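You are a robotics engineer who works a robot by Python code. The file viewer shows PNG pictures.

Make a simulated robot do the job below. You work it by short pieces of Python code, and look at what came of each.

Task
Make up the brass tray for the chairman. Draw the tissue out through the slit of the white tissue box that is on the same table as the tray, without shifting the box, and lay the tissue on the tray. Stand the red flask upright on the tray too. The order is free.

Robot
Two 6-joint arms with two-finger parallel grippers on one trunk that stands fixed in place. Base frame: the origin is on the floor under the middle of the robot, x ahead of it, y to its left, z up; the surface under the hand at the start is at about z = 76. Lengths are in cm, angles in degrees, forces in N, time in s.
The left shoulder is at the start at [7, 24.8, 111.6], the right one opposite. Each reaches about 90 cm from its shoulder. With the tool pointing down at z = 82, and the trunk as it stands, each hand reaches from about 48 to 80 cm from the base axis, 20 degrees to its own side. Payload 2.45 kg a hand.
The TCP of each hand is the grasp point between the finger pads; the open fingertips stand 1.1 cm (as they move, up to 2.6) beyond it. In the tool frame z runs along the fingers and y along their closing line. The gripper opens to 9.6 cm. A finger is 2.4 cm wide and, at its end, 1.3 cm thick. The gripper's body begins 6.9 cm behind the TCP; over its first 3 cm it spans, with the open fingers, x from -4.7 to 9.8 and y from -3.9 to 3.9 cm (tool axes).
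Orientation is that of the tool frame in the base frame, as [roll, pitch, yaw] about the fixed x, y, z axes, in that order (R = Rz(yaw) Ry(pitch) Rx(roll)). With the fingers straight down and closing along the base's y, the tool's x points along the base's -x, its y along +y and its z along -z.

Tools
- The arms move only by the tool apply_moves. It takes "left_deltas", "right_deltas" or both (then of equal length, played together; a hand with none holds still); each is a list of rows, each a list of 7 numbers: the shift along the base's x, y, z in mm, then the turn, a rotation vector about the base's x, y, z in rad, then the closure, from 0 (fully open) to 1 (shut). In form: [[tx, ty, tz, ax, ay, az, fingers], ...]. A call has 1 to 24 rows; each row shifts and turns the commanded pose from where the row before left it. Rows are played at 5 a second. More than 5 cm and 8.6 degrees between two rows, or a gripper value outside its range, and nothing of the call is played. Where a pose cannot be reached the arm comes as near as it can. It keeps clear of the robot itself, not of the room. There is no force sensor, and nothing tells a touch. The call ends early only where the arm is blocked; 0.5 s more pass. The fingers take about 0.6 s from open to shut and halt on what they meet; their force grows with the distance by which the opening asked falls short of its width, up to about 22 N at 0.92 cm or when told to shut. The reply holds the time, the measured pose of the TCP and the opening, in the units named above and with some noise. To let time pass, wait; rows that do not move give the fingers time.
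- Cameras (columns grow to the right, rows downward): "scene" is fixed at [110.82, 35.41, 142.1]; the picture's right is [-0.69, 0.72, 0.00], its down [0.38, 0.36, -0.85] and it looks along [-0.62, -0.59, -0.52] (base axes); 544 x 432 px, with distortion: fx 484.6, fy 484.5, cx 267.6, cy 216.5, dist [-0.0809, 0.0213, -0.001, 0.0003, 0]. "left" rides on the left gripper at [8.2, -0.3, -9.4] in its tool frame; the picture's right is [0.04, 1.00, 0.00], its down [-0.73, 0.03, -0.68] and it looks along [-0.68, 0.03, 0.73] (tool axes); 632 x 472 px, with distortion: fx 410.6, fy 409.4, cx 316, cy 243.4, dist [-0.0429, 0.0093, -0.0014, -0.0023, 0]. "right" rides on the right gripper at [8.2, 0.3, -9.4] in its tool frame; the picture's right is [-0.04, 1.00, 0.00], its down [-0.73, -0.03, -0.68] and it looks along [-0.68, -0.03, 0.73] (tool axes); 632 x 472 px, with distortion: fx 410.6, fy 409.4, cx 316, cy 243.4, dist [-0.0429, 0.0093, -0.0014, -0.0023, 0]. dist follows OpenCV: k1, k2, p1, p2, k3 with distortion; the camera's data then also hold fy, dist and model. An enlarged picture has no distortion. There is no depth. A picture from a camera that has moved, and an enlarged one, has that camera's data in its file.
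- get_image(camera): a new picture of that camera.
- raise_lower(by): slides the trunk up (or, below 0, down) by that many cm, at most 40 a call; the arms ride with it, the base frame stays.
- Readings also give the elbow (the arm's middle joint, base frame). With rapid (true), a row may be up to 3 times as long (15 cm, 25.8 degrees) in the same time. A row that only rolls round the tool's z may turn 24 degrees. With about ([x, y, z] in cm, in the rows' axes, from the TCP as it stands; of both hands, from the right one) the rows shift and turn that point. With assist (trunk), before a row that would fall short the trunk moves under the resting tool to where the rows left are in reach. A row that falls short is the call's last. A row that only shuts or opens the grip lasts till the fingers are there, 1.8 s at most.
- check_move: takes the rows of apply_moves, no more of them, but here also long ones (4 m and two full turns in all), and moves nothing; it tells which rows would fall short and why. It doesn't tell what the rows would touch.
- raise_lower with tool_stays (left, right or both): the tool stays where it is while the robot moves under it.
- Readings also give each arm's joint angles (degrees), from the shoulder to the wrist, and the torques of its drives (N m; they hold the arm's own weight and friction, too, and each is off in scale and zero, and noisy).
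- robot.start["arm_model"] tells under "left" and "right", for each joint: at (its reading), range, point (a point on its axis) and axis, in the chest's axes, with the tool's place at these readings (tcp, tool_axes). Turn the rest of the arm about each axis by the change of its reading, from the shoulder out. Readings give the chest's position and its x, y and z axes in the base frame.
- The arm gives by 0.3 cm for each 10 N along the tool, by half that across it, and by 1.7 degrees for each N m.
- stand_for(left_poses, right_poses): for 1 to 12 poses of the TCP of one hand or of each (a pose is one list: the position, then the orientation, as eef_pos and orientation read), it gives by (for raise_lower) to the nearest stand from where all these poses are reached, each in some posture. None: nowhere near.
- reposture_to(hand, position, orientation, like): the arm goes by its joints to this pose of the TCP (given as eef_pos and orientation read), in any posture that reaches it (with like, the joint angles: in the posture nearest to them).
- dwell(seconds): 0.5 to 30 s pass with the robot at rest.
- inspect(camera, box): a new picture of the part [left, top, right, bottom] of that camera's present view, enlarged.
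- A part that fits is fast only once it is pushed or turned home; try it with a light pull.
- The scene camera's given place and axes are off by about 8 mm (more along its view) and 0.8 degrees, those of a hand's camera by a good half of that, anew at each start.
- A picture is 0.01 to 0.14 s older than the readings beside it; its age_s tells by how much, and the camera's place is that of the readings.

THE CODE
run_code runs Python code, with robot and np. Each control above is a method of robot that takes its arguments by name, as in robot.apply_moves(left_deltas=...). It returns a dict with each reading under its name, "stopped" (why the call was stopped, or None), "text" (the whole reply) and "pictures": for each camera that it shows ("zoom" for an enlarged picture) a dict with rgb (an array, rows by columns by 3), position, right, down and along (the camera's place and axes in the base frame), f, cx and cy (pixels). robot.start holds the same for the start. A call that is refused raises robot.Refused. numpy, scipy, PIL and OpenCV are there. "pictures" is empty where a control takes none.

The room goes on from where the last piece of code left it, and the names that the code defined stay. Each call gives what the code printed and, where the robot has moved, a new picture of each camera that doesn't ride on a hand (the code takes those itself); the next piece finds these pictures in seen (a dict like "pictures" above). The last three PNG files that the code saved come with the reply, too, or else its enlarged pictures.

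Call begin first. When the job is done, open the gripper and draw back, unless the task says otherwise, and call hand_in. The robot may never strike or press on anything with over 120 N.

Request:
begin()

```text
The code runs in /workdir/runs/start0.
time: 0.0
left_eef_pos: [68.04, 24.67, 103.63]
left_orientation: [179.9, -0.1, 180.0]
left_finger_gap: 9.6
left_joint angles: [130.5, 0.1, 0.0, 62.9, 0.0, -67.4, 0.0]
left_joint torques: [21.91, -0.16, 0.47, -9.52, -0.1, 0.01, 0.04]
left_elbow: [37.41, 24.72, 133.28]
right_eef_pos: [41.41, -47.26, 97.2]
right_orientation: [179.8, 0.0, 180.0]
right_finger_gap: 9.61
right_joint angles: [168.7, 59.7, 0.0, 117.6, -67.8, -66.1, 25.9]
right_joint torques: [11.14, -18.29, 0.08, -4.02, 0.19, 0.13, -0.06]
right_elbow: [14.01, -57.27, 129.73]
trunk travel left (down, up): [-60.0, 24.0]
chest position: [0.4, -0.23, 111.61]
chest axes: [[1.0, 0.0, -0.0036], [0.0, 1.0, 0.0014], [0.0036, -0.0014, 1.0]]
at 0 s; pictures: scene
```

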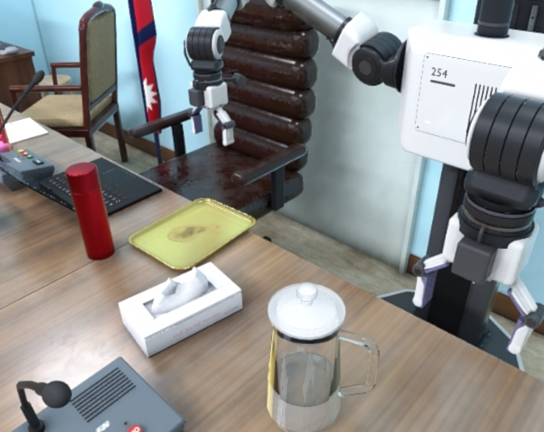

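```python
from PIL import Image
import json
print({k:v for k,v in robot.start.items() if k not in('pictures',)})
def save(p,name):
    Image.fromarray(p['rgb']).save(name)
for c in ['left','right']:
    r=robot.get_image(camera=c); p=r['pictures'][c]; save(p,c+'.png'); print({k:v for k,v in p.items() if k!='rgb'})
r=robot.inspect(camera='scene',box=[50,150,290,370]); save(r['pictures']['zoom'],'z.png'); print({k:v for k,v in r['pictures']['zoom'].items() if k!='rgb'})
```

```text
{'stopped': None, 'text': 'time: 0.0\nleft_eef_pos: [68.04, 24.67, 103.63]\nleft_orientation: [179.9, -0.1, 180.0]\nleft_finger_gap: 9.6\nleft_joint angles: [130.5, 0.1, 0.0, 62.9, 0.0, -67.4, 0.0]\nleft_joint torques: [21.91, -0.16, 0.47, -9.52, -0.1, 0.01, 0.04]\nleft_elbow: [37.41, 24.72, 133.28]\nright_eef_pos: [41.41, -47.26, 97.2]\nright_orientation: [179.8, 0.0, 180.0]\nright_finger_gap: 9.61\nright_joint angles: [168.7, 59.7, 0.0, 117.6, -67.8, -66.1, 25.9]\nright_joint torques: [11.14, -18.29, 0.08, -4.02, 0.19, 0.13, -0.06]\nright_elbow: [14.01, -57.27, 129.73]\ntrunk travel left (down, up): [-60.0, 24.0]\nchest position: [0.4, -0.23, 111.61]\nchest axes: [[1.0, 0.0, -0.0036], [0.0, 1.0, 0.0014], [0.0036, -0.0014, 1.0]]', 'time': 0.0, 'left_eef_pos': [68.04, 24.67, 103.63], 'left_orientation': [179.9, -0.1, 180.0], 'left_finger_gap': 9.6, 'left_joint angles': [130.5, 0.1, 0.0, 62.9, 0.0, -67.4, 0.0], 'left_joint torques': [21.91, -0.16, 0.47, -9.52, -0.1, 0.01, 0.04], 'left_elbow': [37.41, 24.72, 133.28], 'right_eef_pos': [41.41, -47.26, 97.2], 'right_orientation': [179.8, 0.0, 180.0], 'right_finger_gap': 9.61, 'right_joint angles': [168.7, 59.7, 0.0, 117.6, -67.8, -66.1, 25.9], 'right_joint torques': [11.14, -18.29, 0.08, -4.02, 0.19, 0.13, -0.06], 'right_elbow': [14.01, -57.27, 129.73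], 'trunk travel left (down, up)': [-60.0, 24.0], 'chest position': [0.4, -0.23, 111.61], 'chest axes': [[1.0, 0.0, -0.0036], [0.0, 1.0, 0.0014], [0.0036, -0.0014, 1.0]], 'arm_model': {'left': {'at': [130.46, 0.07, 0.0, 62.93, -0.02, -67.36, -0.05], 'range': [[-66.0, 170.0], [-23.0, 147.0], [0.0, 0.0], [2.0, 144.0], [-164.0, 164.0], [-115.0, 115.0], [-172.0, 172.0]], 'point': [[6.59, 17.75, 0.02], [6.59, 24.98, 0.01], [15.15, 25.0, 7.36], [37.12, 25.06, 22.15], [47.51, 25.06, 21.25], [67.09, 25.06, 13.24], [67.13, 25.05, 7.74]], 'axis': [[0.0, -1.0, 0.0014], [-0.6517, 0.0011, 0.7585], [0.0, 0.0, 0.0], [-0.0009, 1.0, -0.0022], [-0.9255, 0.0, 0.3787], [0.0008, -1.0, 0.0018], [-0.0067, 0.0018, 1.0]], 'slides': [False, False, False, False, False, False, False], 'tcp': [67.23, 25.03, -7.42], 'tool_axes': [[-1.0, 0.0001, -0.0067], [0.0001, 1.0, -0.0018], [0.0067, -0.0018, -1.0]]}, 'right': {'at': [168.69, 59.73, 0.0, 117.63, -67.8, -66.09, 25.91], 'range': [[-66.0, 170.0], [-23.0, 147.0], [0.0, 0.0], [2.0, 144.0], [-164.0, 164.0], [-115.0, 115.0], [-172.0, 172.0]], 'point': [[6.59, -17.44, 0.07], [6.59, -24.67, 0.08], [7.69, -34.4, 5.67], [13.28, -57.1, 18.12], [23.17, -55.48, 15.22], [40.61, -47.02, 6.74], [40.65, -47.03, 1.24]], 'axis': [[0.0, -1.0, 0.0014], [0.9813, -0.0003, -0.1926], [0.0, 0.0, 0.0], [0.1663, 0.5053, 0.8468], [0.8244, 0.3999, -0.4006], [0.4381, -0.8989, 0.0041], [0.0065, -0.0014, -1.0]], 'slides': [False, False, False, False, False, False, False], 'tcp': [40.75, -47.05, -13.92], 'tool_axes': [[-1.0, -0.0012, -0.0065], [-0.0012, 1.0, -0.0014], [0.0065, -0.0014, -1.0]]}}}
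{'position': array([ 59.96,  24.5 , 113.02]), 'right': array([-3.920e-02,  9.992e-01,  4.000e-04]), 'down': array([0.7338, 0.0285, 0.6788]), 'along': array([ 0.6783,  0.0269, -0.7343]), 'f': 410.6, 'cx': 316.0, 'cy': 243.4, 'fy': 409.4, 'dist': array([-0.0429,  0.0093, -0.0014, -0.0023,  0.    ]), 'model': 'radial', 'age_s': 0.029}
{'position': array([ 33.38, -47.06, 106.54]), 'right': array([0.039 , 0.9992, 0.0015]), 'down': array([ 0.7342, -0.0297,  0.6783]), 'along': array([ 0.6779, -0.0254, -0.7347]), 'f': 410.6, 'cx': 316.0, 'cy': 243.4, 'fy': 409.4, 'dist': array([-0.0429,  0.0093, -0.0014, -0.0023,  0.    ]), 'model': 'radial', 'age_s': 0.042}
{'position': array([110.82,  35.41, 142.1 ]), 'right': array([-0.692 ,  0.7219,  0.    ]), 'down': array([ 0.375 ,  0.3595, -0.8545]), 'along': array([-0.6168, -0.5913, -0.5194]), 'f': 936.8, 'cx': 465.7, 'cy': 130.6, 'age_s': 0.033}
at 0 s; pictures: left.png, right.png, z.png
```

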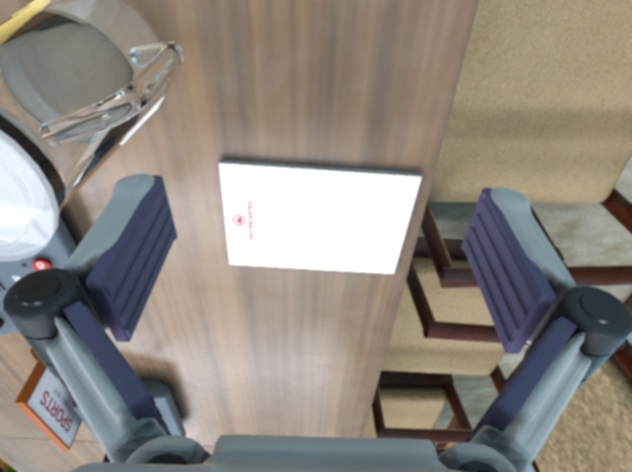

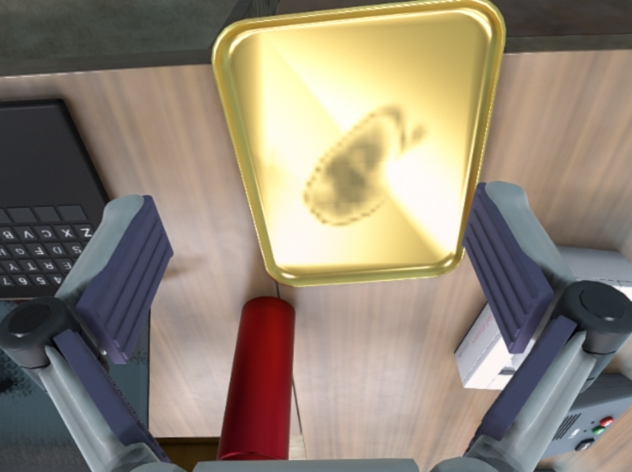

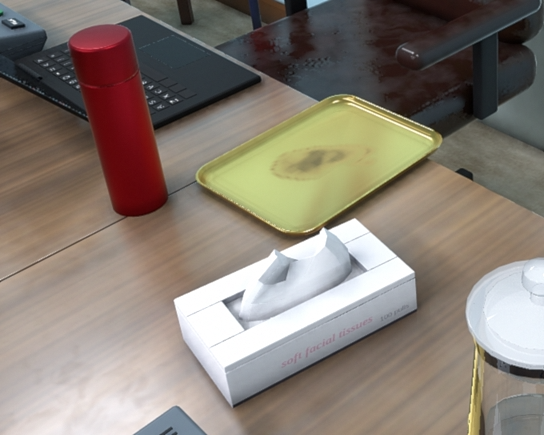

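```python
import cv2
from scipy.spatial.transform import Rotation as Rot
np.set_printoptions(precision=2,suppress=True,linewidth=150)
def ray(p,u,v):
    f=p['f'];fy=p.get('fy',f)
    if p.get('dist') is not None:
        K=np.array([[f,0,p['cx']],[0,fy,p['cy']],[0,0,1.]])
        x,y=cv2.undistortPoints(np.array([[[u,v]]],float),K,np.array(p['dist'],float))[0,0]
    else: x,y=(u-p['cx'])/f,(v-p['cy'])/fy
    d=np.array(p['along'])+x*np.array(p['right'])+y*np.array(p['down'])
    return np.array(p['position'],float),d/np.linalg.norm(d)
def onz(p,u,v,z):
    o,d=ray(p,u,v); return o+d*(z-o[2])/d[2]
def proj(p,X):
    X=np.array(X,float)-np.array(p['position'])
    c=np.array([X@np.array(p['right']),X@np.array(p['down']),X@np.array(p['along'])])
    f=p['f'];fy=p.get('fy',f)
    K=np.array([[f,0,p['cx']],[0,fy,p['cy']],[0,0,1.]])
    dist=np.array(p['dist'],float) if p.get('dist') is not None else np.zeros(5)
    return cv2.projectPoints(c[None],np.zeros(3),np.zeros(3),K,dist)[0][0,0]
def tri(*obs):
    A=np.zeros((3,3));b=np.zeros(3);rs=[]
    for p,u,v in obs:
        o,d=ray(p,u,v);M=np.eye(3)-np.outer(d,d);A+=M;b+=M@o;rs.append((o,M))
    X=np.linalg.solve(A,b)
    return X,[round(float(np.linalg.norm(M@(X-o))),2) for o,M in rs]
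def shot(c,name=None):
    p=robot.get_image(camera=c)['pictures'][c]; save(p,(name or c)+'.png'); return p
def zoom(c,box,name='z'):
    p=robot.inspect(camera=c,box=box)['pictures']['zoom']; save(p,name+'.png'); return p
Z0=r['pictures']['zoom']; S0=robot.start['pictures']['scene']
R0=robot.get_image(camera='right')['pictures']['right']
L0=robot.get_image(camera='left')['pictures']['left']
for n,uv in dict(trayA=(196,178),trayB=(300,236),trayC=(443,140),trayD=(342,95),flaskbase=(140,200),boxb1=(233,406),boxb2=(417,309)).items():
    print(n,onz(Z0,*uv,76))
for n,uv in dict(t1=(181,297),t2=(225,372),t3=(415,272),t4=(355,219)).items():
    print(n,onz(Z0,*uv,82))
for n,uv in dict(a=(275,285),b=(460,270),c=(500,5),d=(215,35),fl=(268,298)).items():
    print(n,onz(R0,*uv,77))
print(tri((Z0,196,176),(R0,272,282)),tri((Z0,303,234),(R0,458,270)))
z1=zoom('scene',[110,240,260,370],'z1')
z2=zoom('scene',[0,120,200,290],'z2')
```

```text
trayA [ 63.99 -56.34  76.  ]
trayB [ 62.26 -37.46  76.  ]
trayC [ 36.17 -40.36  76.  ]
trayD [ 37.56 -59.65  76.  ]
flaskbase [ 71.3  -57.12  76.  ]
boxb1 [ 82.11 -21.63  76.  ]
boxb2 [ 61.46 -18.89  76.  ]
t1 [ 80.39 -31.46  82.  ]
t2 [ 83.   -20.18  82.  ]
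t3 [ 62.37 -17.99  82.  ]
t4 [ 60.78 -28.96  82.  ]
a [ 66.59 -52.75  77.  ]
b [ 65.07 -33.1   77.  ]
c [ 40.12 -35.34  77.  ]
d [ 41.31 -54.09  77.  ]
fl [ 68.75 -53.77  77.  ]
(array([ 65.28, -53.11,  78.15]), [0.41, 0.41]) (array([ 63.62, -34.25,  78.63]), [0.32, 0.32])
at 0 s; pictures: z1.png, z2.png
```

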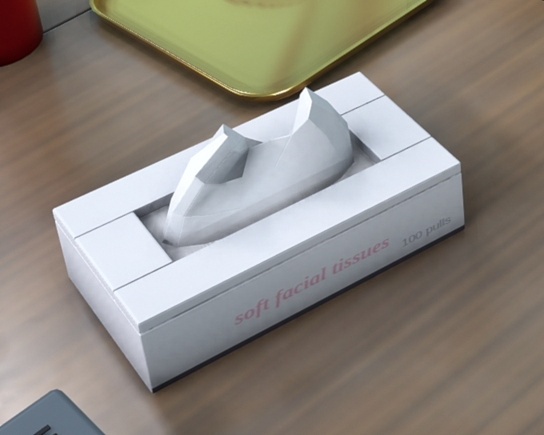

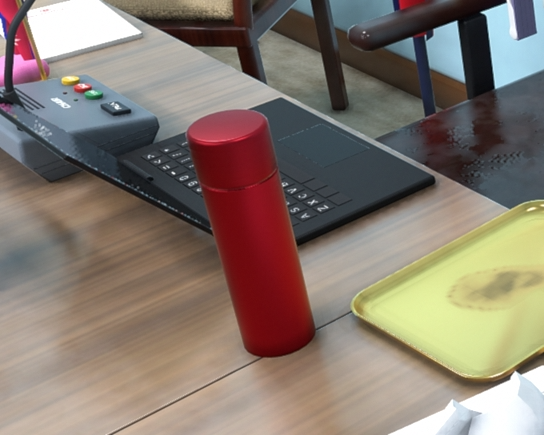

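```python
last=dict(robot.start)
grip={'left':0.0,'right':0.0}
def upd(r):
    global last
    last=r
    if r.get('stopped'): print('STOPPED',r['stopped'])
    return r
def pose(h):
    return np.array(last[h+'_eef_pos']),Rot.from_euler('xyz',last[h+'_orientation'],degrees=True)
def st(h=None):
    for k in ([h] if h else ['left','right']):
        print(k,last[k+'_eef_pos'],last[k+'_orientation'],'gap',last[k+'_finger_gap'],'q',last[k+'_joint angles'],'tq',last[k+'_joint torques'],'t',last['time'])
def rows_to(h,P,R=None,g=None,step=3.0,astep=6.0,frm=None):
    p0,R0_=frm if frm is not None else pose(h)
    if R is None: R=R0_
    if g is None: g=grip[h]
    d=np.array(P,float)-p0; rv=(R*R0_.inv()).as_rotvec()
    n=int(max(1,np.ceil(np.linalg.norm(d)/step),np.ceil(np.degrees(np.linalg.norm(rv))/astep)))
    return [list(d*10/n)+list(rv/n)+[g] for _ in range(n)]
def play(h,rows,**kw):
    for i in range(0,len(rows),24):
        r=upd(robot.apply_moves(**{h+'_deltas':[[float(x) for x in w] for w in rows[i:i+24]]},**kw))
        grip[h]=rows[min(i+23,len(rows)-1)][6]
        if r.get('stopped'): break
    return r
def go(h,P,R=None,g=None,step=3.0,astep=6.0,**kw):
    r=play(h,rows_to(h,P,R,g,step,astep),**kw); st(h); return r
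def chk(h,P,R=None):
    r=robot.check_move(**{h+'_deltas':[[float(x) for x in w] for w in rows_to(h,P,R,step=10,astep=20)]}); print(r['text']); return r
def E(r,p,y): return Rot.from_euler('xyz',[r,p,y],degrees=True)
DOWN=E(180,0,180)
def ori(yaw=0,tilt=0,roll=0):
    # tilt>0: fingers lean to point forward (+x before the yaw)
    return Rot.from_euler('z',yaw,degrees=True)*Rot.from_euler('y',-tilt,degrees=True)*DOWN*Rot.from_euler('z',roll,degrees=True)
print(ori(0,30).as_matrix())
go('right',[45,-40,107],DOWN)
R1=shot('right','r1')
go('right',[57,-25,104],ori(0,-10))
R2=shot('right','r2')
```

```text
[[-0.87  0.    0.5 ]
 [ 0.    1.    0.  ]
 [-0.5   0.   -0.87]]
right [44.93, -40.0, 107.18] [179.8, 0.0, 180.0] gap 9.61 q [167.5, 32.1, 0.0, 112.6, -37.3, -58.7, 13.7] tq [12.22, -11.63, 0.19, -7.79, 0.29, 0.04, -0.09] t 2.2
right [56.87, -24.95, 103.91] [-179.8, -9.7, 179.9] gap 9.61 q [142.4, 0.1, 0.0, 86.6, -0.4, -65.4, 0.1] tq [23.2, -1.24, 0.18, -8.17, 0.13, -0.07, -0.07] t 4.7
at 5 s; pictures: scene, r1.png, r2.png
```

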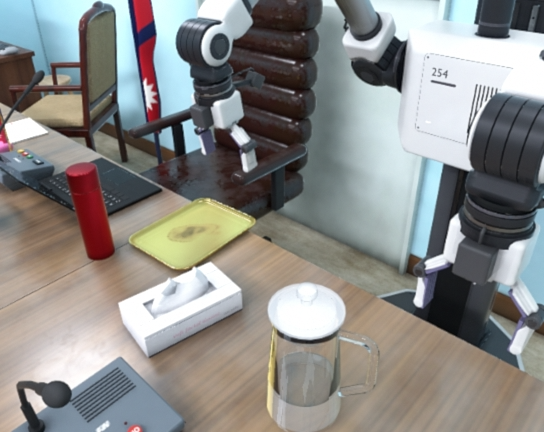

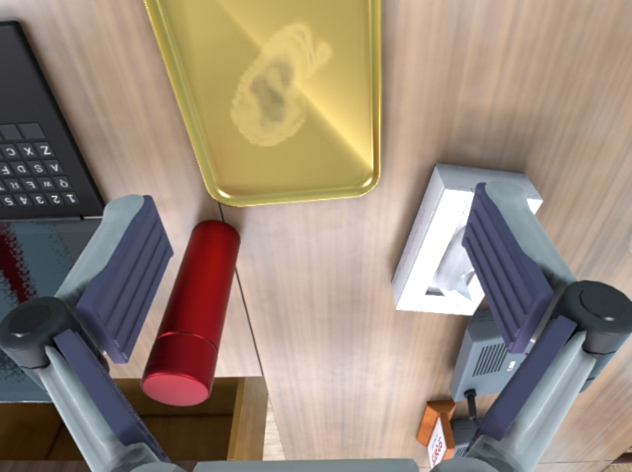

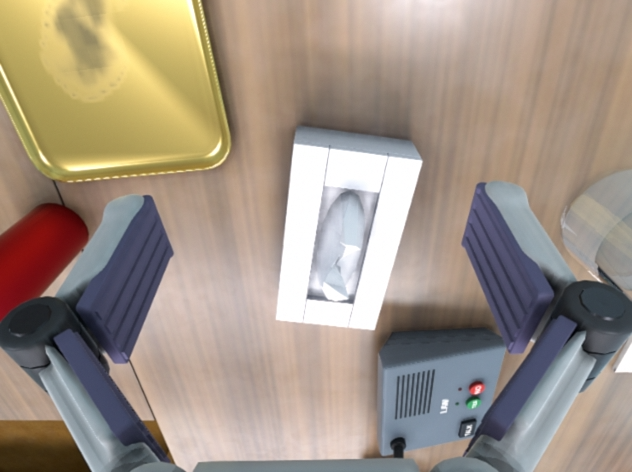

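```python
R2z=zoom('right',[250,115,450,345],'r2z')
print(R2z['rgb'].shape)
go('right',[68,-27,104],ori(0,-30))
R3=shot('right','r3')
```

```text
(472, 632, 3)
right [66.05, -26.75, 104.0] [-179.6, -26.4, -180.0] gap 9.61 q [109.2, 1.5, 0.0, 21.3, -1.5, -113.8, -1.7] tq [29.97, -1.45, 0.12, -9.4, 0.1, -0.75, -0.07] t 6.3
at 6 s; pictures: scene, r2z.png, r3.png
```

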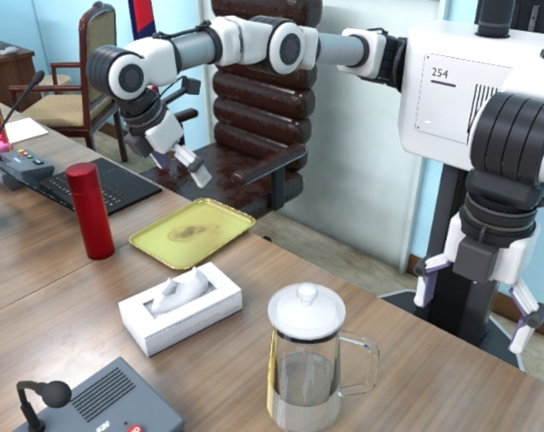

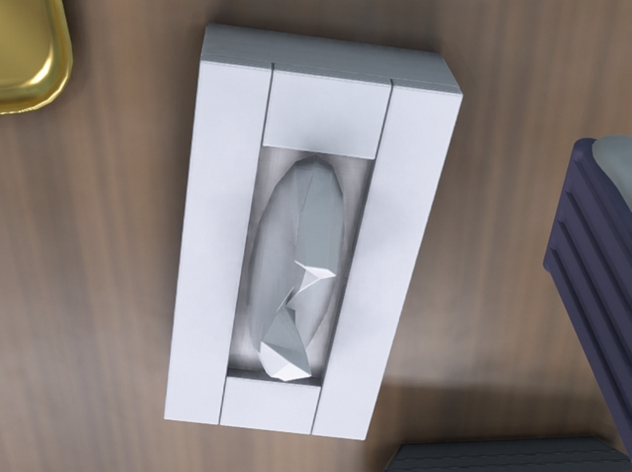

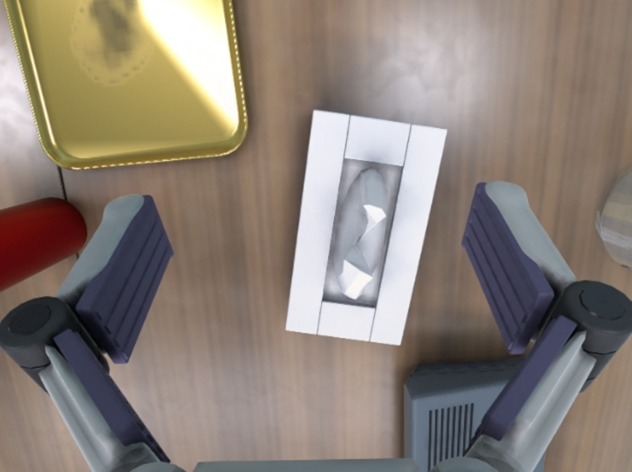

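```python
print(last['text'][:600])
R3z=zoom('right',[270,100,460,355],'r3z')
cs=dict(near_r=[(R2z,201,60),(R3,313.5,110.5),(z1,361,72)],near_l=[(R2z,462,94),(R3,447.5,128.5),(z1,461,161)],far_l=[(R2z,365,439),(R3,401,344.5),(z1,139,326)],far_r=[(R2z,164,419),(R3,286,330),(z1,53,209)])
for k,v in cs.items(): print(k,tri(*v[:2]),tri(*v))
print('slit',[onz(R2z,*uv,82.5) for uv in [(262,146),(375,158),(321,386),(226,376)]])
print('peak1',tri((R2z,296,262),(z1,306,88)),tri((R2z,334,276),(z1,306,88)))
print('peak2',tri((R2z,283,381),(z1,224,124)))
```

```text
time: 6.3
left_eef_pos: [67.93, 24.84, 103.75]
left_orientation: [179.9, -0.2, 180.0]
left_finger_gap: 9.6
left_joint angles: [130.8, 0.0, 0.0, 63.4, -0.1, -67.2, 0.0]
left_joint torques: [22.11, 0.62, 0.97, -10.49, -0.11, -0.14, 0.03]
left_elbow: [37.35, 24.72, 133.86]
right_eef_pos: [66.05, -26.75, 104.0]
right_orientation: [-179.6, -26.4, -180.0]
right_finger_gap: 9.61
right_joint angles: [109.2, 1.5, 0.0, 21.3, -1.5, -113.8, -1.7]
right_joint torques: [29.97, -1.45, 0.12, -9.4, 0.1, -0.75, -0.07]
right_elbow: [43.48, -25.62, 120.99]
right hand out of reach, approached as far as the arm can
near_r (array([ 61.99, -27.21,  81.59]), [0.04, 0.04]) (array([ 61.78, -27.22,  83.31]), [0.4, 0.26, 0.24])
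near_l (array([ 63.72, -16.5 ,  81.83]), [0.02, 0.02]) (array([ 63.4 , -16.88,  83.25]), [0.25, 0.28, 0.1])
far_l (array([ 83.23, -19.75,  81.88]), [0.06, 0.06]) (array([ 82.89, -19.91,  82.43]), [0.21, 0.01, 0.21])
far_r (array([ 81.31, -30.46,  82.08]), [0.05, 0.05]) (array([ 81.17, -30.55,  82.52]), [0.28, 0.13, 0.41])
slit [array([ 65.49, -24.78,  82.5 ]), array([ 66.19, -20.02,  82.5 ]), array([ 78.86, -22.15,  82.5 ]), array([ 78.07, -26.94,  82.5 ])]
peak1 (array([ 68.32, -23.78,  87.54]), [0.3, 0.3]) (array([ 68.78, -22.6 ,  88.29]), [0.63, 0.63])
peak2 (array([ 73.82, -24.22,  87.95]), [0.1, 0.1])
at 6 s; pictures: r3z.png
```

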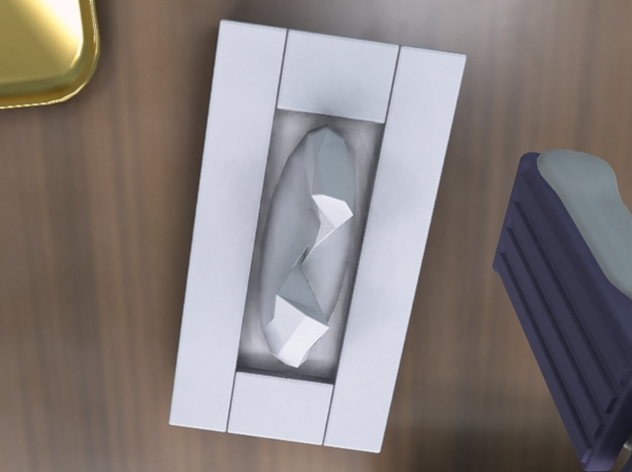

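```python
for n,a,b in [('p1b',(334,276),(353,215)),('p1a',(296,262),(313,196)),('p2a',(261,343),(277,297)),('p2b',(311,377),(329,326)),('near',(316,159),(327,126)),('sad',(291,296),(303,256))]:
    print(n,tri((R2z,*a),(R3z,*b)))
print('saddle scene', tri((z1,262,141),(R3z,303,256)))
go('right',[66,-24,100],ori(-9.5,0))
chk('right',[72,-23.4,85],ori(-9.5,0))
chk('right',[72,-23.4,112],ori(-9.5,0))
chk('right',[72,-23.4,112],ori(-9.5,15))
chk('left',[64,-20,84],ori(-45,30))
R4=shot('right','r4')
```

```text
p1b (array([ 69.87, -21.96,  85.9 ]), [0.02, 0.02])
p1a (array([ 68.99, -23.57,  86.11]), [0.06, 0.06])
p2a (array([ 73.36, -25.1 ,  85.82]), [0.05, 0.05])
p2b (array([ 74.24, -23.01,  87.12]), [0.08, 0.08])
near (array([ 66.72, -22.5 ,  81.32]), [0.06, 0.06])
sad (array([ 72.08, -23.79,  84.1 ]), [0.12, 0.12])
saddle scene (array([ 71.68, -24.06,  85.65]), [0.07, 0.07])
right [65.78, -23.86, 99.85] [179.9, -0.2, 170.5] gap 9.61 q [131.8, -1.0, 0.0, 72.9, 0.9, -58.9, 9.7] tq [26.24, -0.83, 0.17, -9.41, 0.16, 0.0, -0.08] t 8.1
every row is in reach
every row is in reach
every row is in reach
left hand would fall short: row 2, 3, 4, 5 (row 2: the arm would meet the robot's body; short by 1.3 cm and 1.0 degrees; no clear posture reaches the last pose from here; with assist the robot looks for a place from which the rows are in reach)
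at 8 s; pictures: scene, r4.png
```

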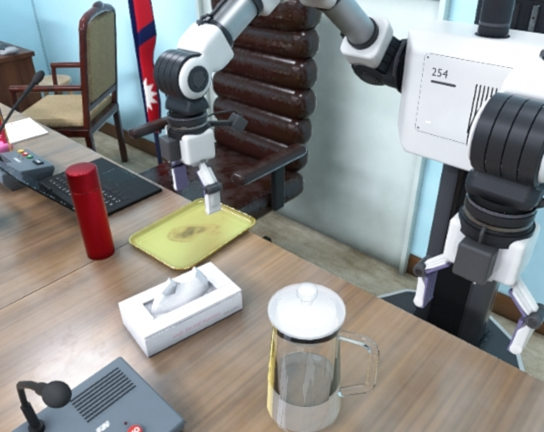

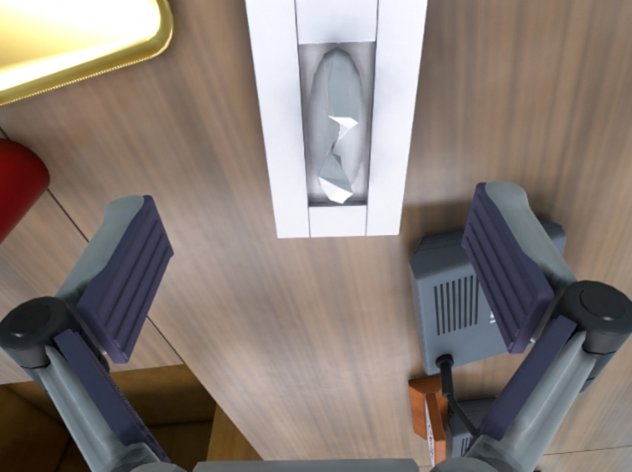

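```python
go('right',[69,-23,95],ori(-9.5,0),g=0.0)
play('right',[[0]*6+[1.0]]); st('right')
R5=shot('right','r5')
s5=zoom('scene',[130,170,270,340],'s5')
P,R=pose('right')
for d in [0,1.1,2.6]: 
    X=P+R.apply([0,0,d]); print(d,proj(R5,X),proj(s5,X),proj(R5,X+R.apply([1.2,0,0])),proj(R5,X+R.apply([-1.2,0,0])))
```

```text
right [68.85, -23.14, 95.07] [-179.8, 0.0, 170.6] gap 9.61 q [123.2, -1.9, 0.0, 64.5, 1.0, -58.5, 10.6] tq [28.32, -1.34, 0.16, -9.01, 0.24, 0.14, -0.09] t 9.0
right [69.0, -23.07, 95.06] [179.9, 0.0, 170.6] gap 0.01 q [123.1, -1.8, 0.0, 64.3, 1.2, -58.4, 10.3] tq [28.09, -1.65, 0.2, -9.09, 0.18, 0.17, -0.05] t 9.9
0 [316.18 228.76] [253.2  168.79] [314.48 196.91] [317.66 256.69]
1.1 [316.21 206.58] [254.5  181.97] [314.61 175.37] [317.61 234.21]
2.6 [316.24 180.37] [256.24 199.67] [314.77 150.17] [317.55 207.38]
at 10 s; pictures: scene, r5.png, s5.png
```

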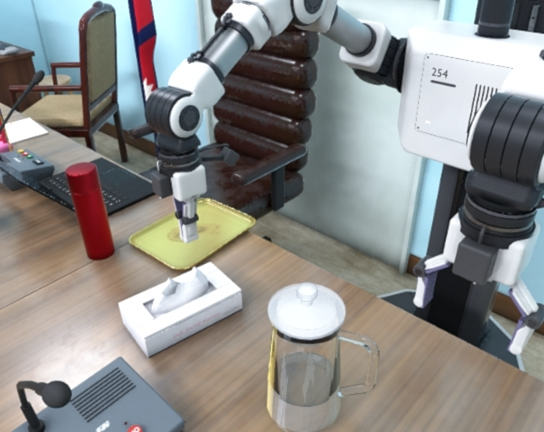

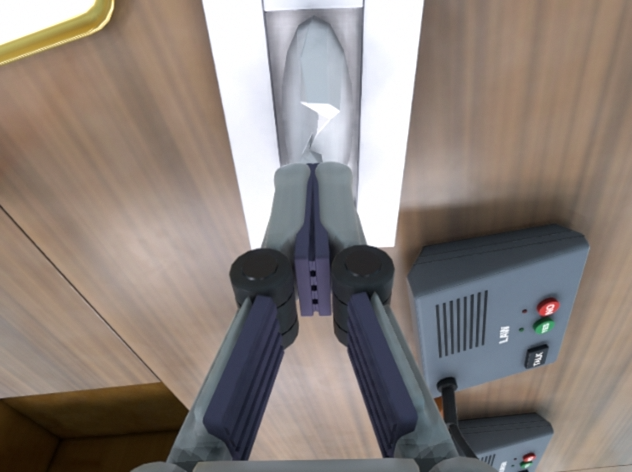

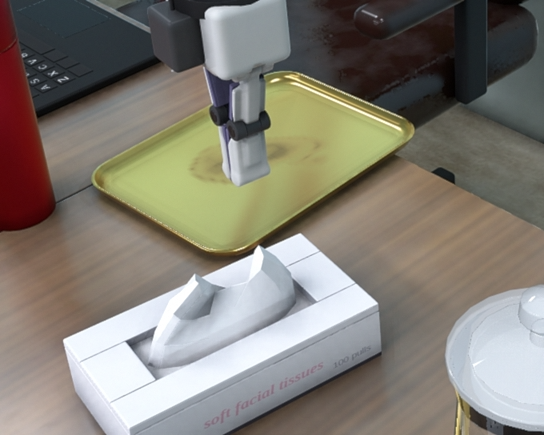

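```python
play('right',[[0]*6+[0.45]]); st('right')
G=np.array([71.9,-23.5,85.1]); RG=ori(-9.5,0)
go('right',G+[0,0,6],RG,step=2)
go('right',G+[0,0,2],RG,step=1)
R6=shot('right','r6')
s6=zoom('scene',[110,220,260,370],'s6')
for X in [(61.99,-27.21,81.7),(63.72,-16.5,81.8),(65.6,-24.8,81.8),(66.3,-20.0,81.8)]: print(proj(R6,X))
```

```text
right [69.0, -23.06, 95.1] [-180.0, -0.1, 170.6] gap 5.28 q [123.1, -1.8, 0.0, 64.1, 1.2, -58.6, 10.4] tq [27.68, -1.58, 0.19, -9.07, 0.15, 0.13, -0.06] t 10.7
right [71.92, -23.56, 91.05] [179.9, 0.4, 170.7] gap 5.28 q [114.6, -1.3, 0.0, 53.5, 0.6, -60.4, 10.3] tq [30.08, -1.96, 0.25, -8.86, 0.17, 0.27, -0.05] t 11.9
right [71.92, -23.37, 87.18] [-179.7, -0.1, 170.6] gap 5.28 q [110.5, -1.5, 0.0, 52.1, 0.2, -58.3, 10.7] tq [30.46, -1.88, 0.08, -8.62, 0.21, 0.24, -0.08] t 13.2
[  93.37 -169.  ]
[ 515.18 -194.78]
[227.35 -33.76]
[387.03 -44.57]
at 13 s; pictures: scene, r6.png, s6.png
```

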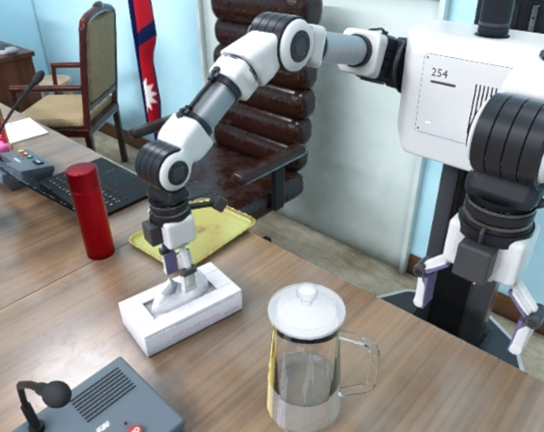

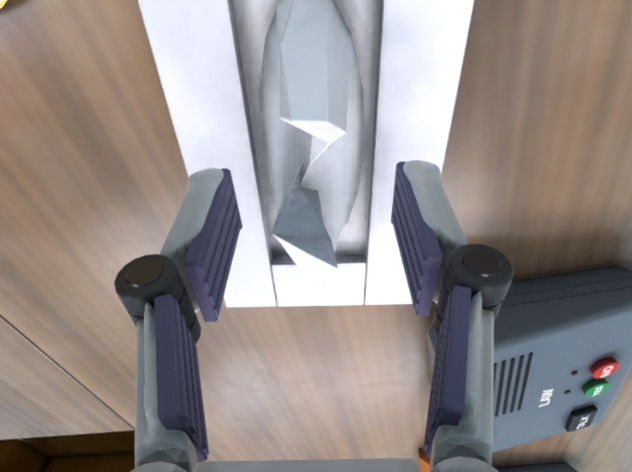

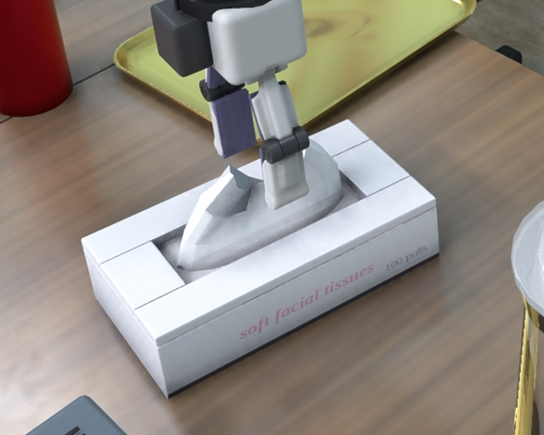

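```python
print(tri((R6,276,306),(R4,310,237),(R3z,228,432),(R2z,219,425)))
print(tri((R6,364,304),(R4,366,236),(R3z,323,445),(R2z,312,434)))
go('right',G,RG,step=0.7)
s7=zoom('scene',[110,220,260,370],'s7')
play('right',[[0]*6+[g] for g in (0.6,0.75,0.9,1.0,1.0,1.0)]); st('right')
R7=shot('right','r7')
s8=zoom('scene',[110,220,260,370],'s8')
```

```text
(array([ 81.84, -27.64,  81.91]), [0.18, 0.06, 0.06, 0.15])
(array([ 82.9 , -22.72,  81.67]), [0.14, 0.08, 0.04, 0.19])
right [71.85, -23.46, 85.11] [179.9, 0.1, 170.6] gap 5.28 q [108.6, -1.2, 0.0, 51.8, 0.5, -56.4, 10.3] tq [30.97, -0.89, 0.15, -8.67, 0.05, 0.19, -0.09] t 14.1
right [71.85, -23.42, 85.13] [179.7, 0.0, 170.3] gap 1.49 q [108.5, -1.2, 0.0, 51.5, 0.8, -56.6, 10.4] tq [30.45, -1.78, 0.16, -8.48, 0.17, 0.27, -0.07] t 16.4
at 16 s; pictures: scene, s7.png, r7.png, s8.png
```

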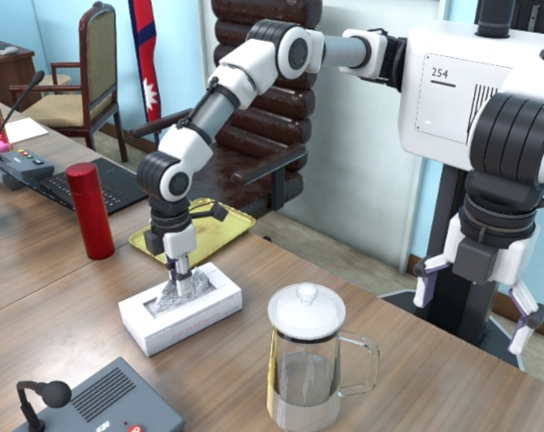

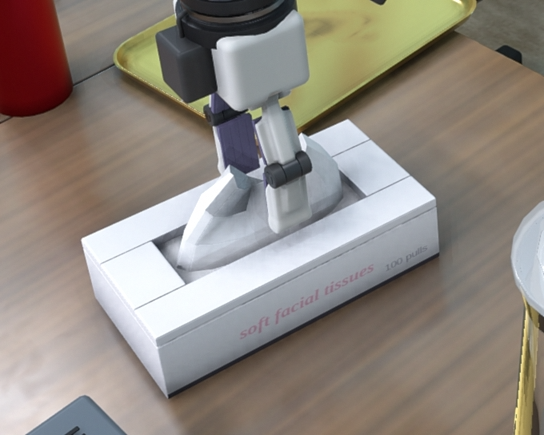

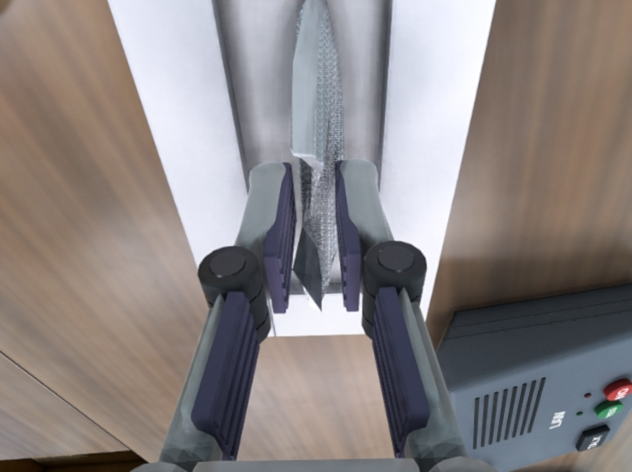

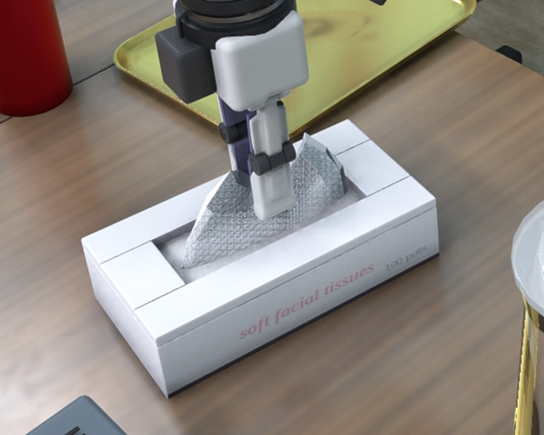

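```python
play('right',[[0,0,3,0,0,0,1.0]]*10); st('right')
R8=shot('right','r8')
s9=zoom('scene',[110,220,260,370],'s9')
```

```text
right [71.94, -23.66, 88.06] [179.7, 0.1, 170.3] gap 1.49 q [111.4, -1.1, 0.0, 52.4, 0.8, -58.7, 10.4] tq [29.41, -1.94, 0.18, -9.29, 0.19, 0.04, -0.02] t 18.7
at 19 s; pictures: scene, r8.png, s9.png
```

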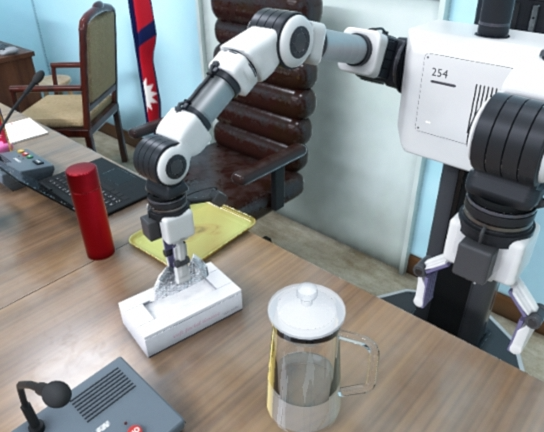

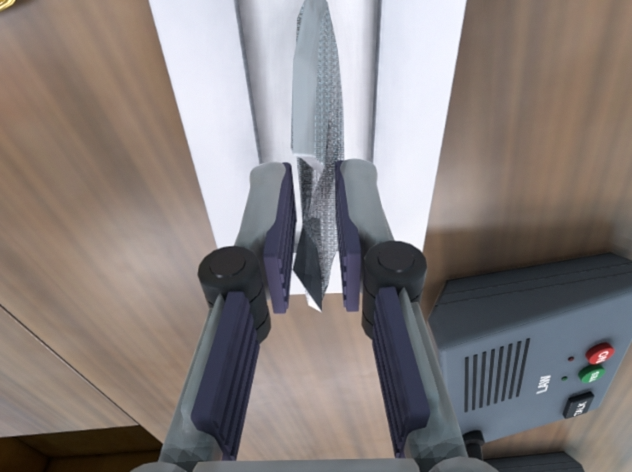

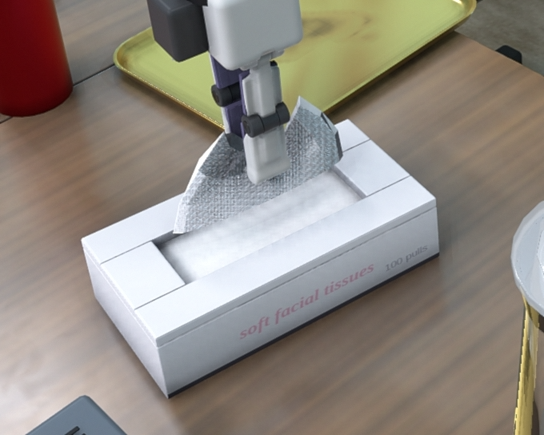

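```python
play('right',[[0,0,5,0,0,0,1.0]]*12); st('right')
R9=shot('right','r9')
s10=zoom('scene',[110,200,260,360],'s10')
s11=zoom('scene',[135,215,225,295],'s11')
```

```text
right [71.96, -23.5, 94.24] [179.7, 0.1, 170.3] gap 1.49 q [116.8, -1.2, 0.0, 52.4, 0.9, -64.2, 10.4] tq [30.08, -0.59, 0.19, -9.06, 0.1, 0.25, -0.1] t 21.6
at 22 s; pictures: scene, r9.png, s10.png, s11.png
```

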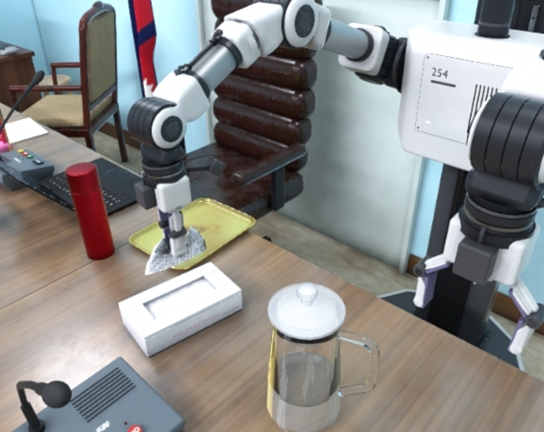

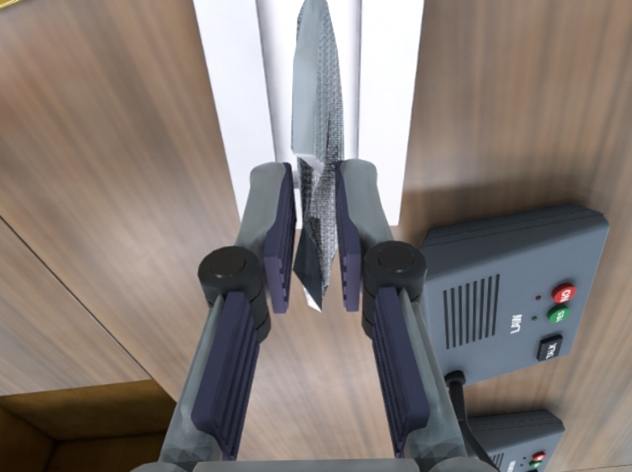

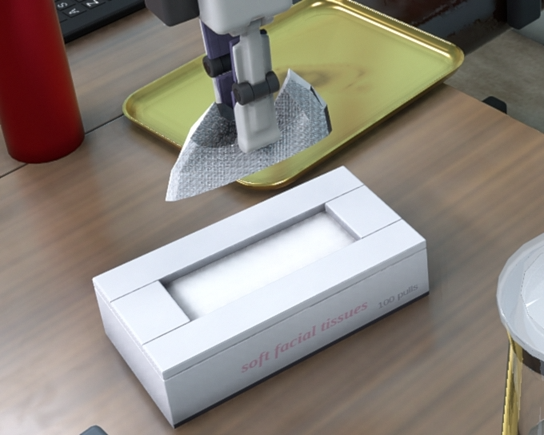

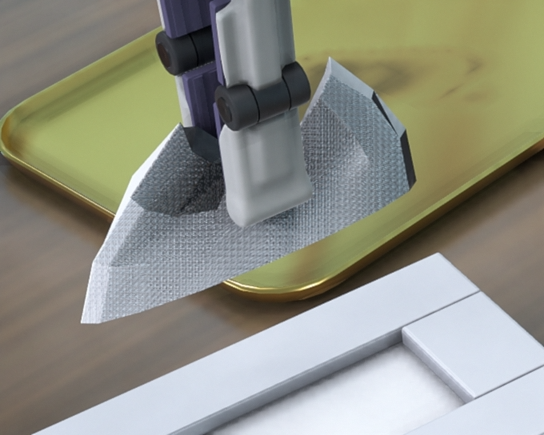

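```python
def onvert(p,u,v,xy):
    o,d=ray(p,u,v); t=((np.array(xy)-o[:2])@d[:2])/(d[:2]@d[:2]); return o+t*d
print('table',onvert(R2z,207,24,(61.99,-27.21)),onvert(R2z,443,54,(63.72,-16.5)),onvert(R1,437,164,(61.99,-27.21)))
def ortho(p,z,x0,x1,y0,y1,s=14):
    xs=np.arange(x1,x0,-1/s); ys=np.arange(y1,y0,-1/s)
    XX,YY=np.meshgrid(xs,ys,indexing='ij'); W=np.stack([XX,YY,np.full_like(XX,z)],-1).reshape(-1,3)-np.array(p['position'])
    c=np.stack([W@np.array(p['right']),W@np.array(p['down']),W@np.array(p['along'])],-1)
    K=np.array([[p['f'],0,p['cx']],[0,p.get('fy',p['f']),p['cy']],[0,0,1.]])
    dist=np.array(p['dist'],float) if p.get('dist') is not None else np.zeros(5)
    uv=cv2.projectPoints(c,np.zeros(3),np.zeros(3),K,dist)[0].reshape(len(xs),len(ys),2).astype(np.float32)
    im=cv2.remap(p['rgb'],uv[...,0],uv[...,1],cv2.INTER_LINEAR).copy()
    for x in range(int(np.ceil(x0/5))*5,int(x1)+1,5):
        r_=int((x1-x)*s); cv2.line(im,(0,r_),(im.shape[1],r_),(0,255,255),1); cv2.putText(im,str(x),(2,r_-2),0,0.4,(0,0,255),1)
    for y in range(int(np.ceil(y0/5))*5,int(y1)+1,5):
        c_=int((y1-y)*s); cv2.line(im,(c_,0),(c_,im.shape[0]),(0,255,255),1); cv2.putText(im,str(y),(c_+2,12),0,0.4,(0,0,255),1)
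    return im
Image.fromarray(np.hstack([ortho(p,77.5,36,78,-62,-28,11) for p in (R0,R1,R3)])).save('o.png')
```

```text
table [ 62.   -27.17  76.75] [ 63.65 -16.38  77.1 ] [ 61.84 -26.91  76.74]
at 22 s; pictures: o.png
```

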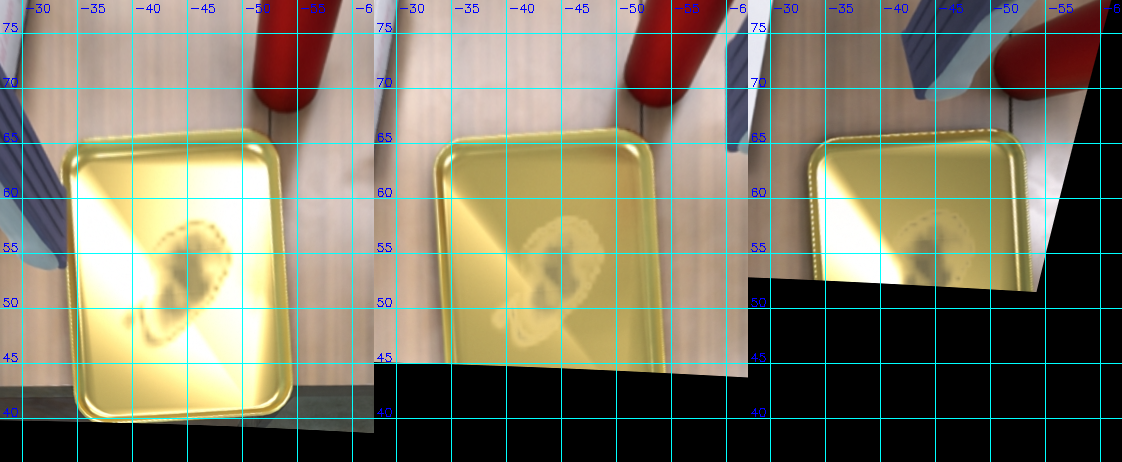

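```python
from scipy.optimize import least_squares
def corr(p,x):
    q=dict(p);Rr=Rot.from_rotvec(x[:3]);q['position']=np.array(p['position'])+x[3:6]
    for k in('right','down','along'): q[k]=Rr.apply(p[k])
    return q
P5=np.array([69.0,-23.07,95.06])
obs=[(z1,(361,72),(61.99,-27.21,81.8)),(z1,(461,161),(63.72,-16.5,81.8)),(z1,(139,326),(83.23,-19.75,81.8)),(z1,(53,209),(81.31,-30.46,81.8)),(s5,(243,175),P5-[0,0,2.5])]
def res(x): return np.concatenate([(proj(corr(p,x),X)-uv)/p['f']*80/0.2 for p,uv,X in obs]+[x[:3]/0.012,x[3:]/0.8])
sol=least_squares(res,np.zeros(6));SC=sol.x;print(np.degrees(SC[:3]),SC[3:],res(SC))
P,R=pose('right')
def ontool(p,u,v,y):
    o,d=ray(corr(p,SC),u,v);o=R.inv().apply(o-P);d=R.inv().apply(d);return o+d*(y-o[1])/d[1]
for uv in [(82,323),(100,323),(250,275),(416,186),(330,57),(180,125),(275,217)]: print(uv,ontool(s11,*uv,0.4))
print('fingertip',ontool(s11,278,216,2.0))
print('boxbottom',onvert(corr(z1,SC),154,392,(83.23,-19.75)),onvert(corr(z1,SC),465,229,(63.72,-16.5)))
print('flask top',tri((corr(z2,SC),226,128),(R1,175,389)))
for roll in (90,-90):
  for t in (35,):
    print(roll,t); chk('right',[50,-44,81],ori(3.5,t,roll))
print('side'); chk('right',[50,-42,81],Rot.from_euler('x',35,degrees=True)*ori(3.5))
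```

```text
[-0.2  -1.15 -0.74] [-0.49 -0.15 -1.01] [-1.01 -0.07 -0.66  0.26 -0.55 -0.86  0.17 -0.58  2.01  1.5  -0.3  -1.67 -1.07 -0.61 -0.18 -1.26]
(82, 323) [-6.42  0.4   4.34]
(100, 323) [-5.85  0.4   4.62]
(250, 275) [-0.65  0.4   5.22]
(416, 186) [5.69 0.4  4.51]
(330, 57) [ 3.12  0.4  -1.69]
(180, 125) [-2.21  0.4  -1.34]
(275, 217) [0.49 0.4  3.41]
fingertip [-0.11  2.    2.18]
boxbottom [ 83.13 -19.7   76.68] [ 63.61 -16.4   76.68]
flask top (array([ 72.26, -54.25,  97.68]), [0.07, 0.07])
90 35
right hand would fall short: row 4, 5 (row 4: the arm can't take that pose from this posture; short by 5.1 cm and 13.0 degrees; another posture of the arm reaches the last pose; with assist the robot looks for a place from which the rows are in reach)
-90 35
right hand would fall short: row 6 (row 6: joint 4 at its end (1 is at the shoulder); short by 1.8 cm and 6.0 degrees; another posture of the arm reaches the last pose; with assist the robot looks for a place from which the rows are in reach)
side
every row is in reach
at 22 s; pictures: scene
```

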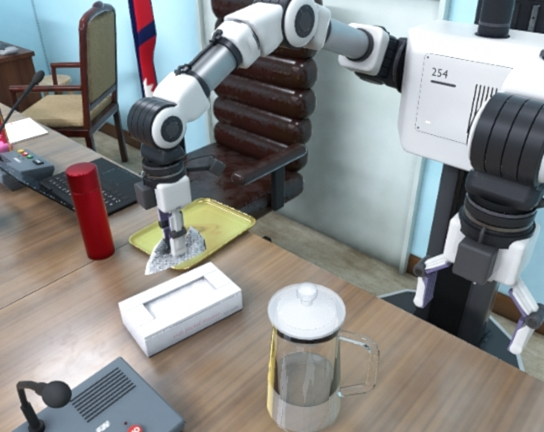

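```python
go('right',[58,-38,96],ori(-9.5,0),step=2.5)
for roll in (90,-90):
  for t,x in ((35,51),(-35,49)):
    print(roll,t,'cam dir',ori(3.5,t,roll).apply([1,0,0])); chk('right',[x,-44,81],ori(3.5,t,roll))
```

```text
right [57.91, -37.93, 95.73] [-179.8, 0.0, 170.3] gap 1.49 q [138.6, 19.3, 0.0, 92.4, -20.4, -46.1, 11.1] tq [22.66, -6.54, 0.15, -7.52, 0.13, 0.17, -0.09] t 24.1
90 35 cam dir [-0.06  1.    0.  ]
right hand would fall short: row 5 (row 5: joint 6 at its end (1 is at the shoulder); short by 2.5 cm and 12.0 degrees; another posture of the arm reaches the last pose; with assist the robot looks for a place from which the rows are in reach)
90 -35 cam dir [-0.06  1.    0.  ]
every row is in reach
-90 35 cam dir [ 0.06 -1.   -0.  ]
right hand would fall short: row 6 (row 6: joint 4 at its end (1 is at the shoulder); short by 0.4 cm and 2.0 degrees; another posture of the arm reaches the last pose; with assist the robot looks for a place from which the rows are in reach)
-90 -35 cam dir [ 0.06 -1.    0.  ]
every row is in reach
at 24 s; pictures: scene
```

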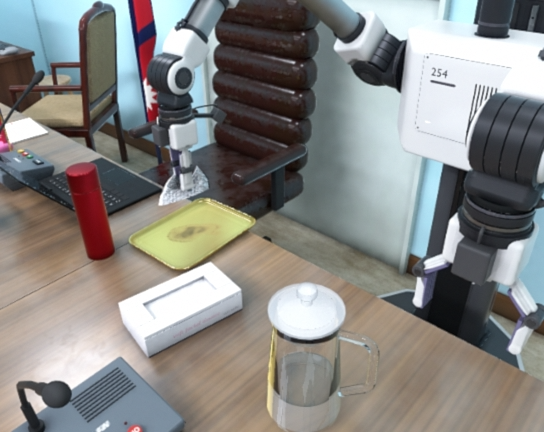

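```python
RL=ori(3.5,-45,-90)
go('right',[50,-43,92],ori(3.5,0,-90),step=2,astep=7)
chk('right',[49,-44,81],RL)
go('right',[49,-44,85],RL,step=1.5,astep=5)
R10=shot('right','r10')
s12=zoom('scene',[120,170,270,290],'s12')
```

```text
right [49.91, -43.19, 92.06] [179.6, -0.1, -86.4] gap 1.49 q [144.3, 35.0, 0.0, 106.3, -44.6, -41.9, -79.5] tq [18.06, -11.42, 0.13, -5.65, 0.12, 0.05, -0.02] t 27.6
every row is in reach
right [48.97, -43.93, 85.13] [135.1, 0.1, -86.2] gap 1.49 q [111.5, 20.6, 0.0, 69.6, -21.6, -84.9, -99.6] tq [26.31, -4.25, 0.17, -6.04, -0.18, -1.06, -0.02] t 29.8
at 30 s; pictures: scene, r10.png, s12.png
```

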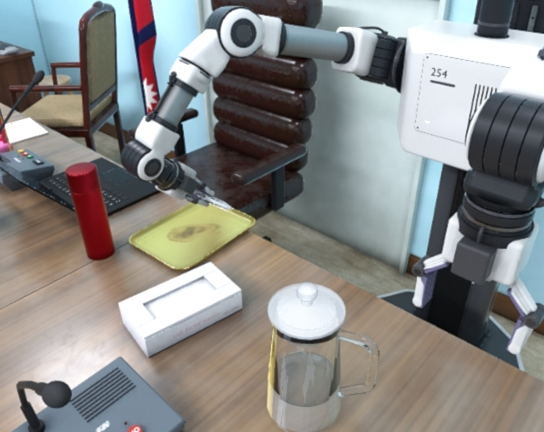

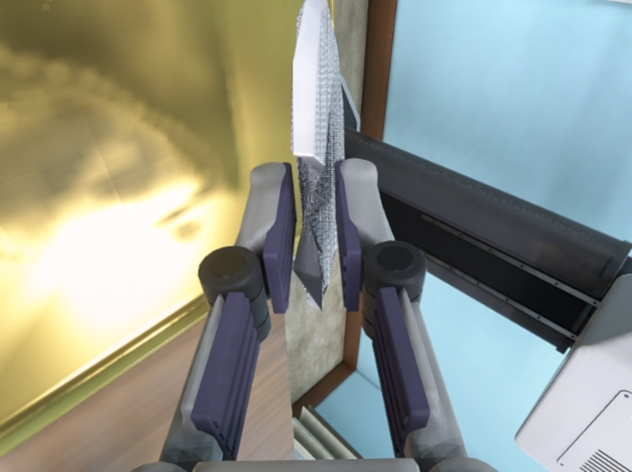

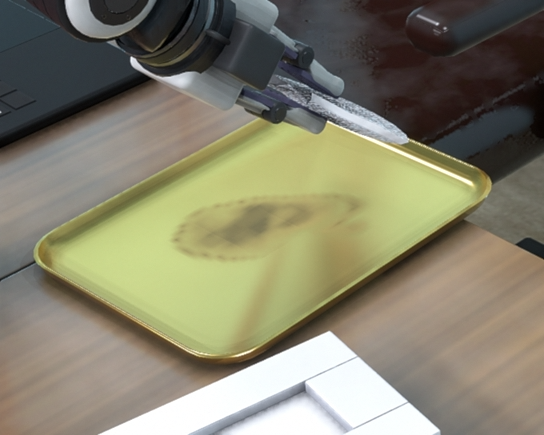

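```python
go('right',[49.3,-44,81.2],RL,step=0.6)
R11=shot('right','r11')
s13=zoom('scene',[160,180,260,260],'s13')
P,R=pose('right')
for X in [(0,0,5),(6,0,4.5),(-6,0,4.5)]: W=P+R.apply(X); print(W,proj(corr(s13,SC),W))
```

```text
right [49.41, -44.02, 81.19] [135.1, 0.0, -86.7] gap 1.49 q [105.6, 20.1, 0.0, 65.0, -19.7, -83.6, -100.5] tq [26.22, -3.77, 0.08, -6.49, -0.06, -1.17, -0.06] t 31.9
[ 45.89 -44.22  77.65] [298.97 204.96]
[ 46.58 -50.19  78.  ] [202.12 159.44]
[ 45.89 -38.21  78.  ] [388.81 246.18]
at 32 s; pictures: scene, r11.png, s13.png
```

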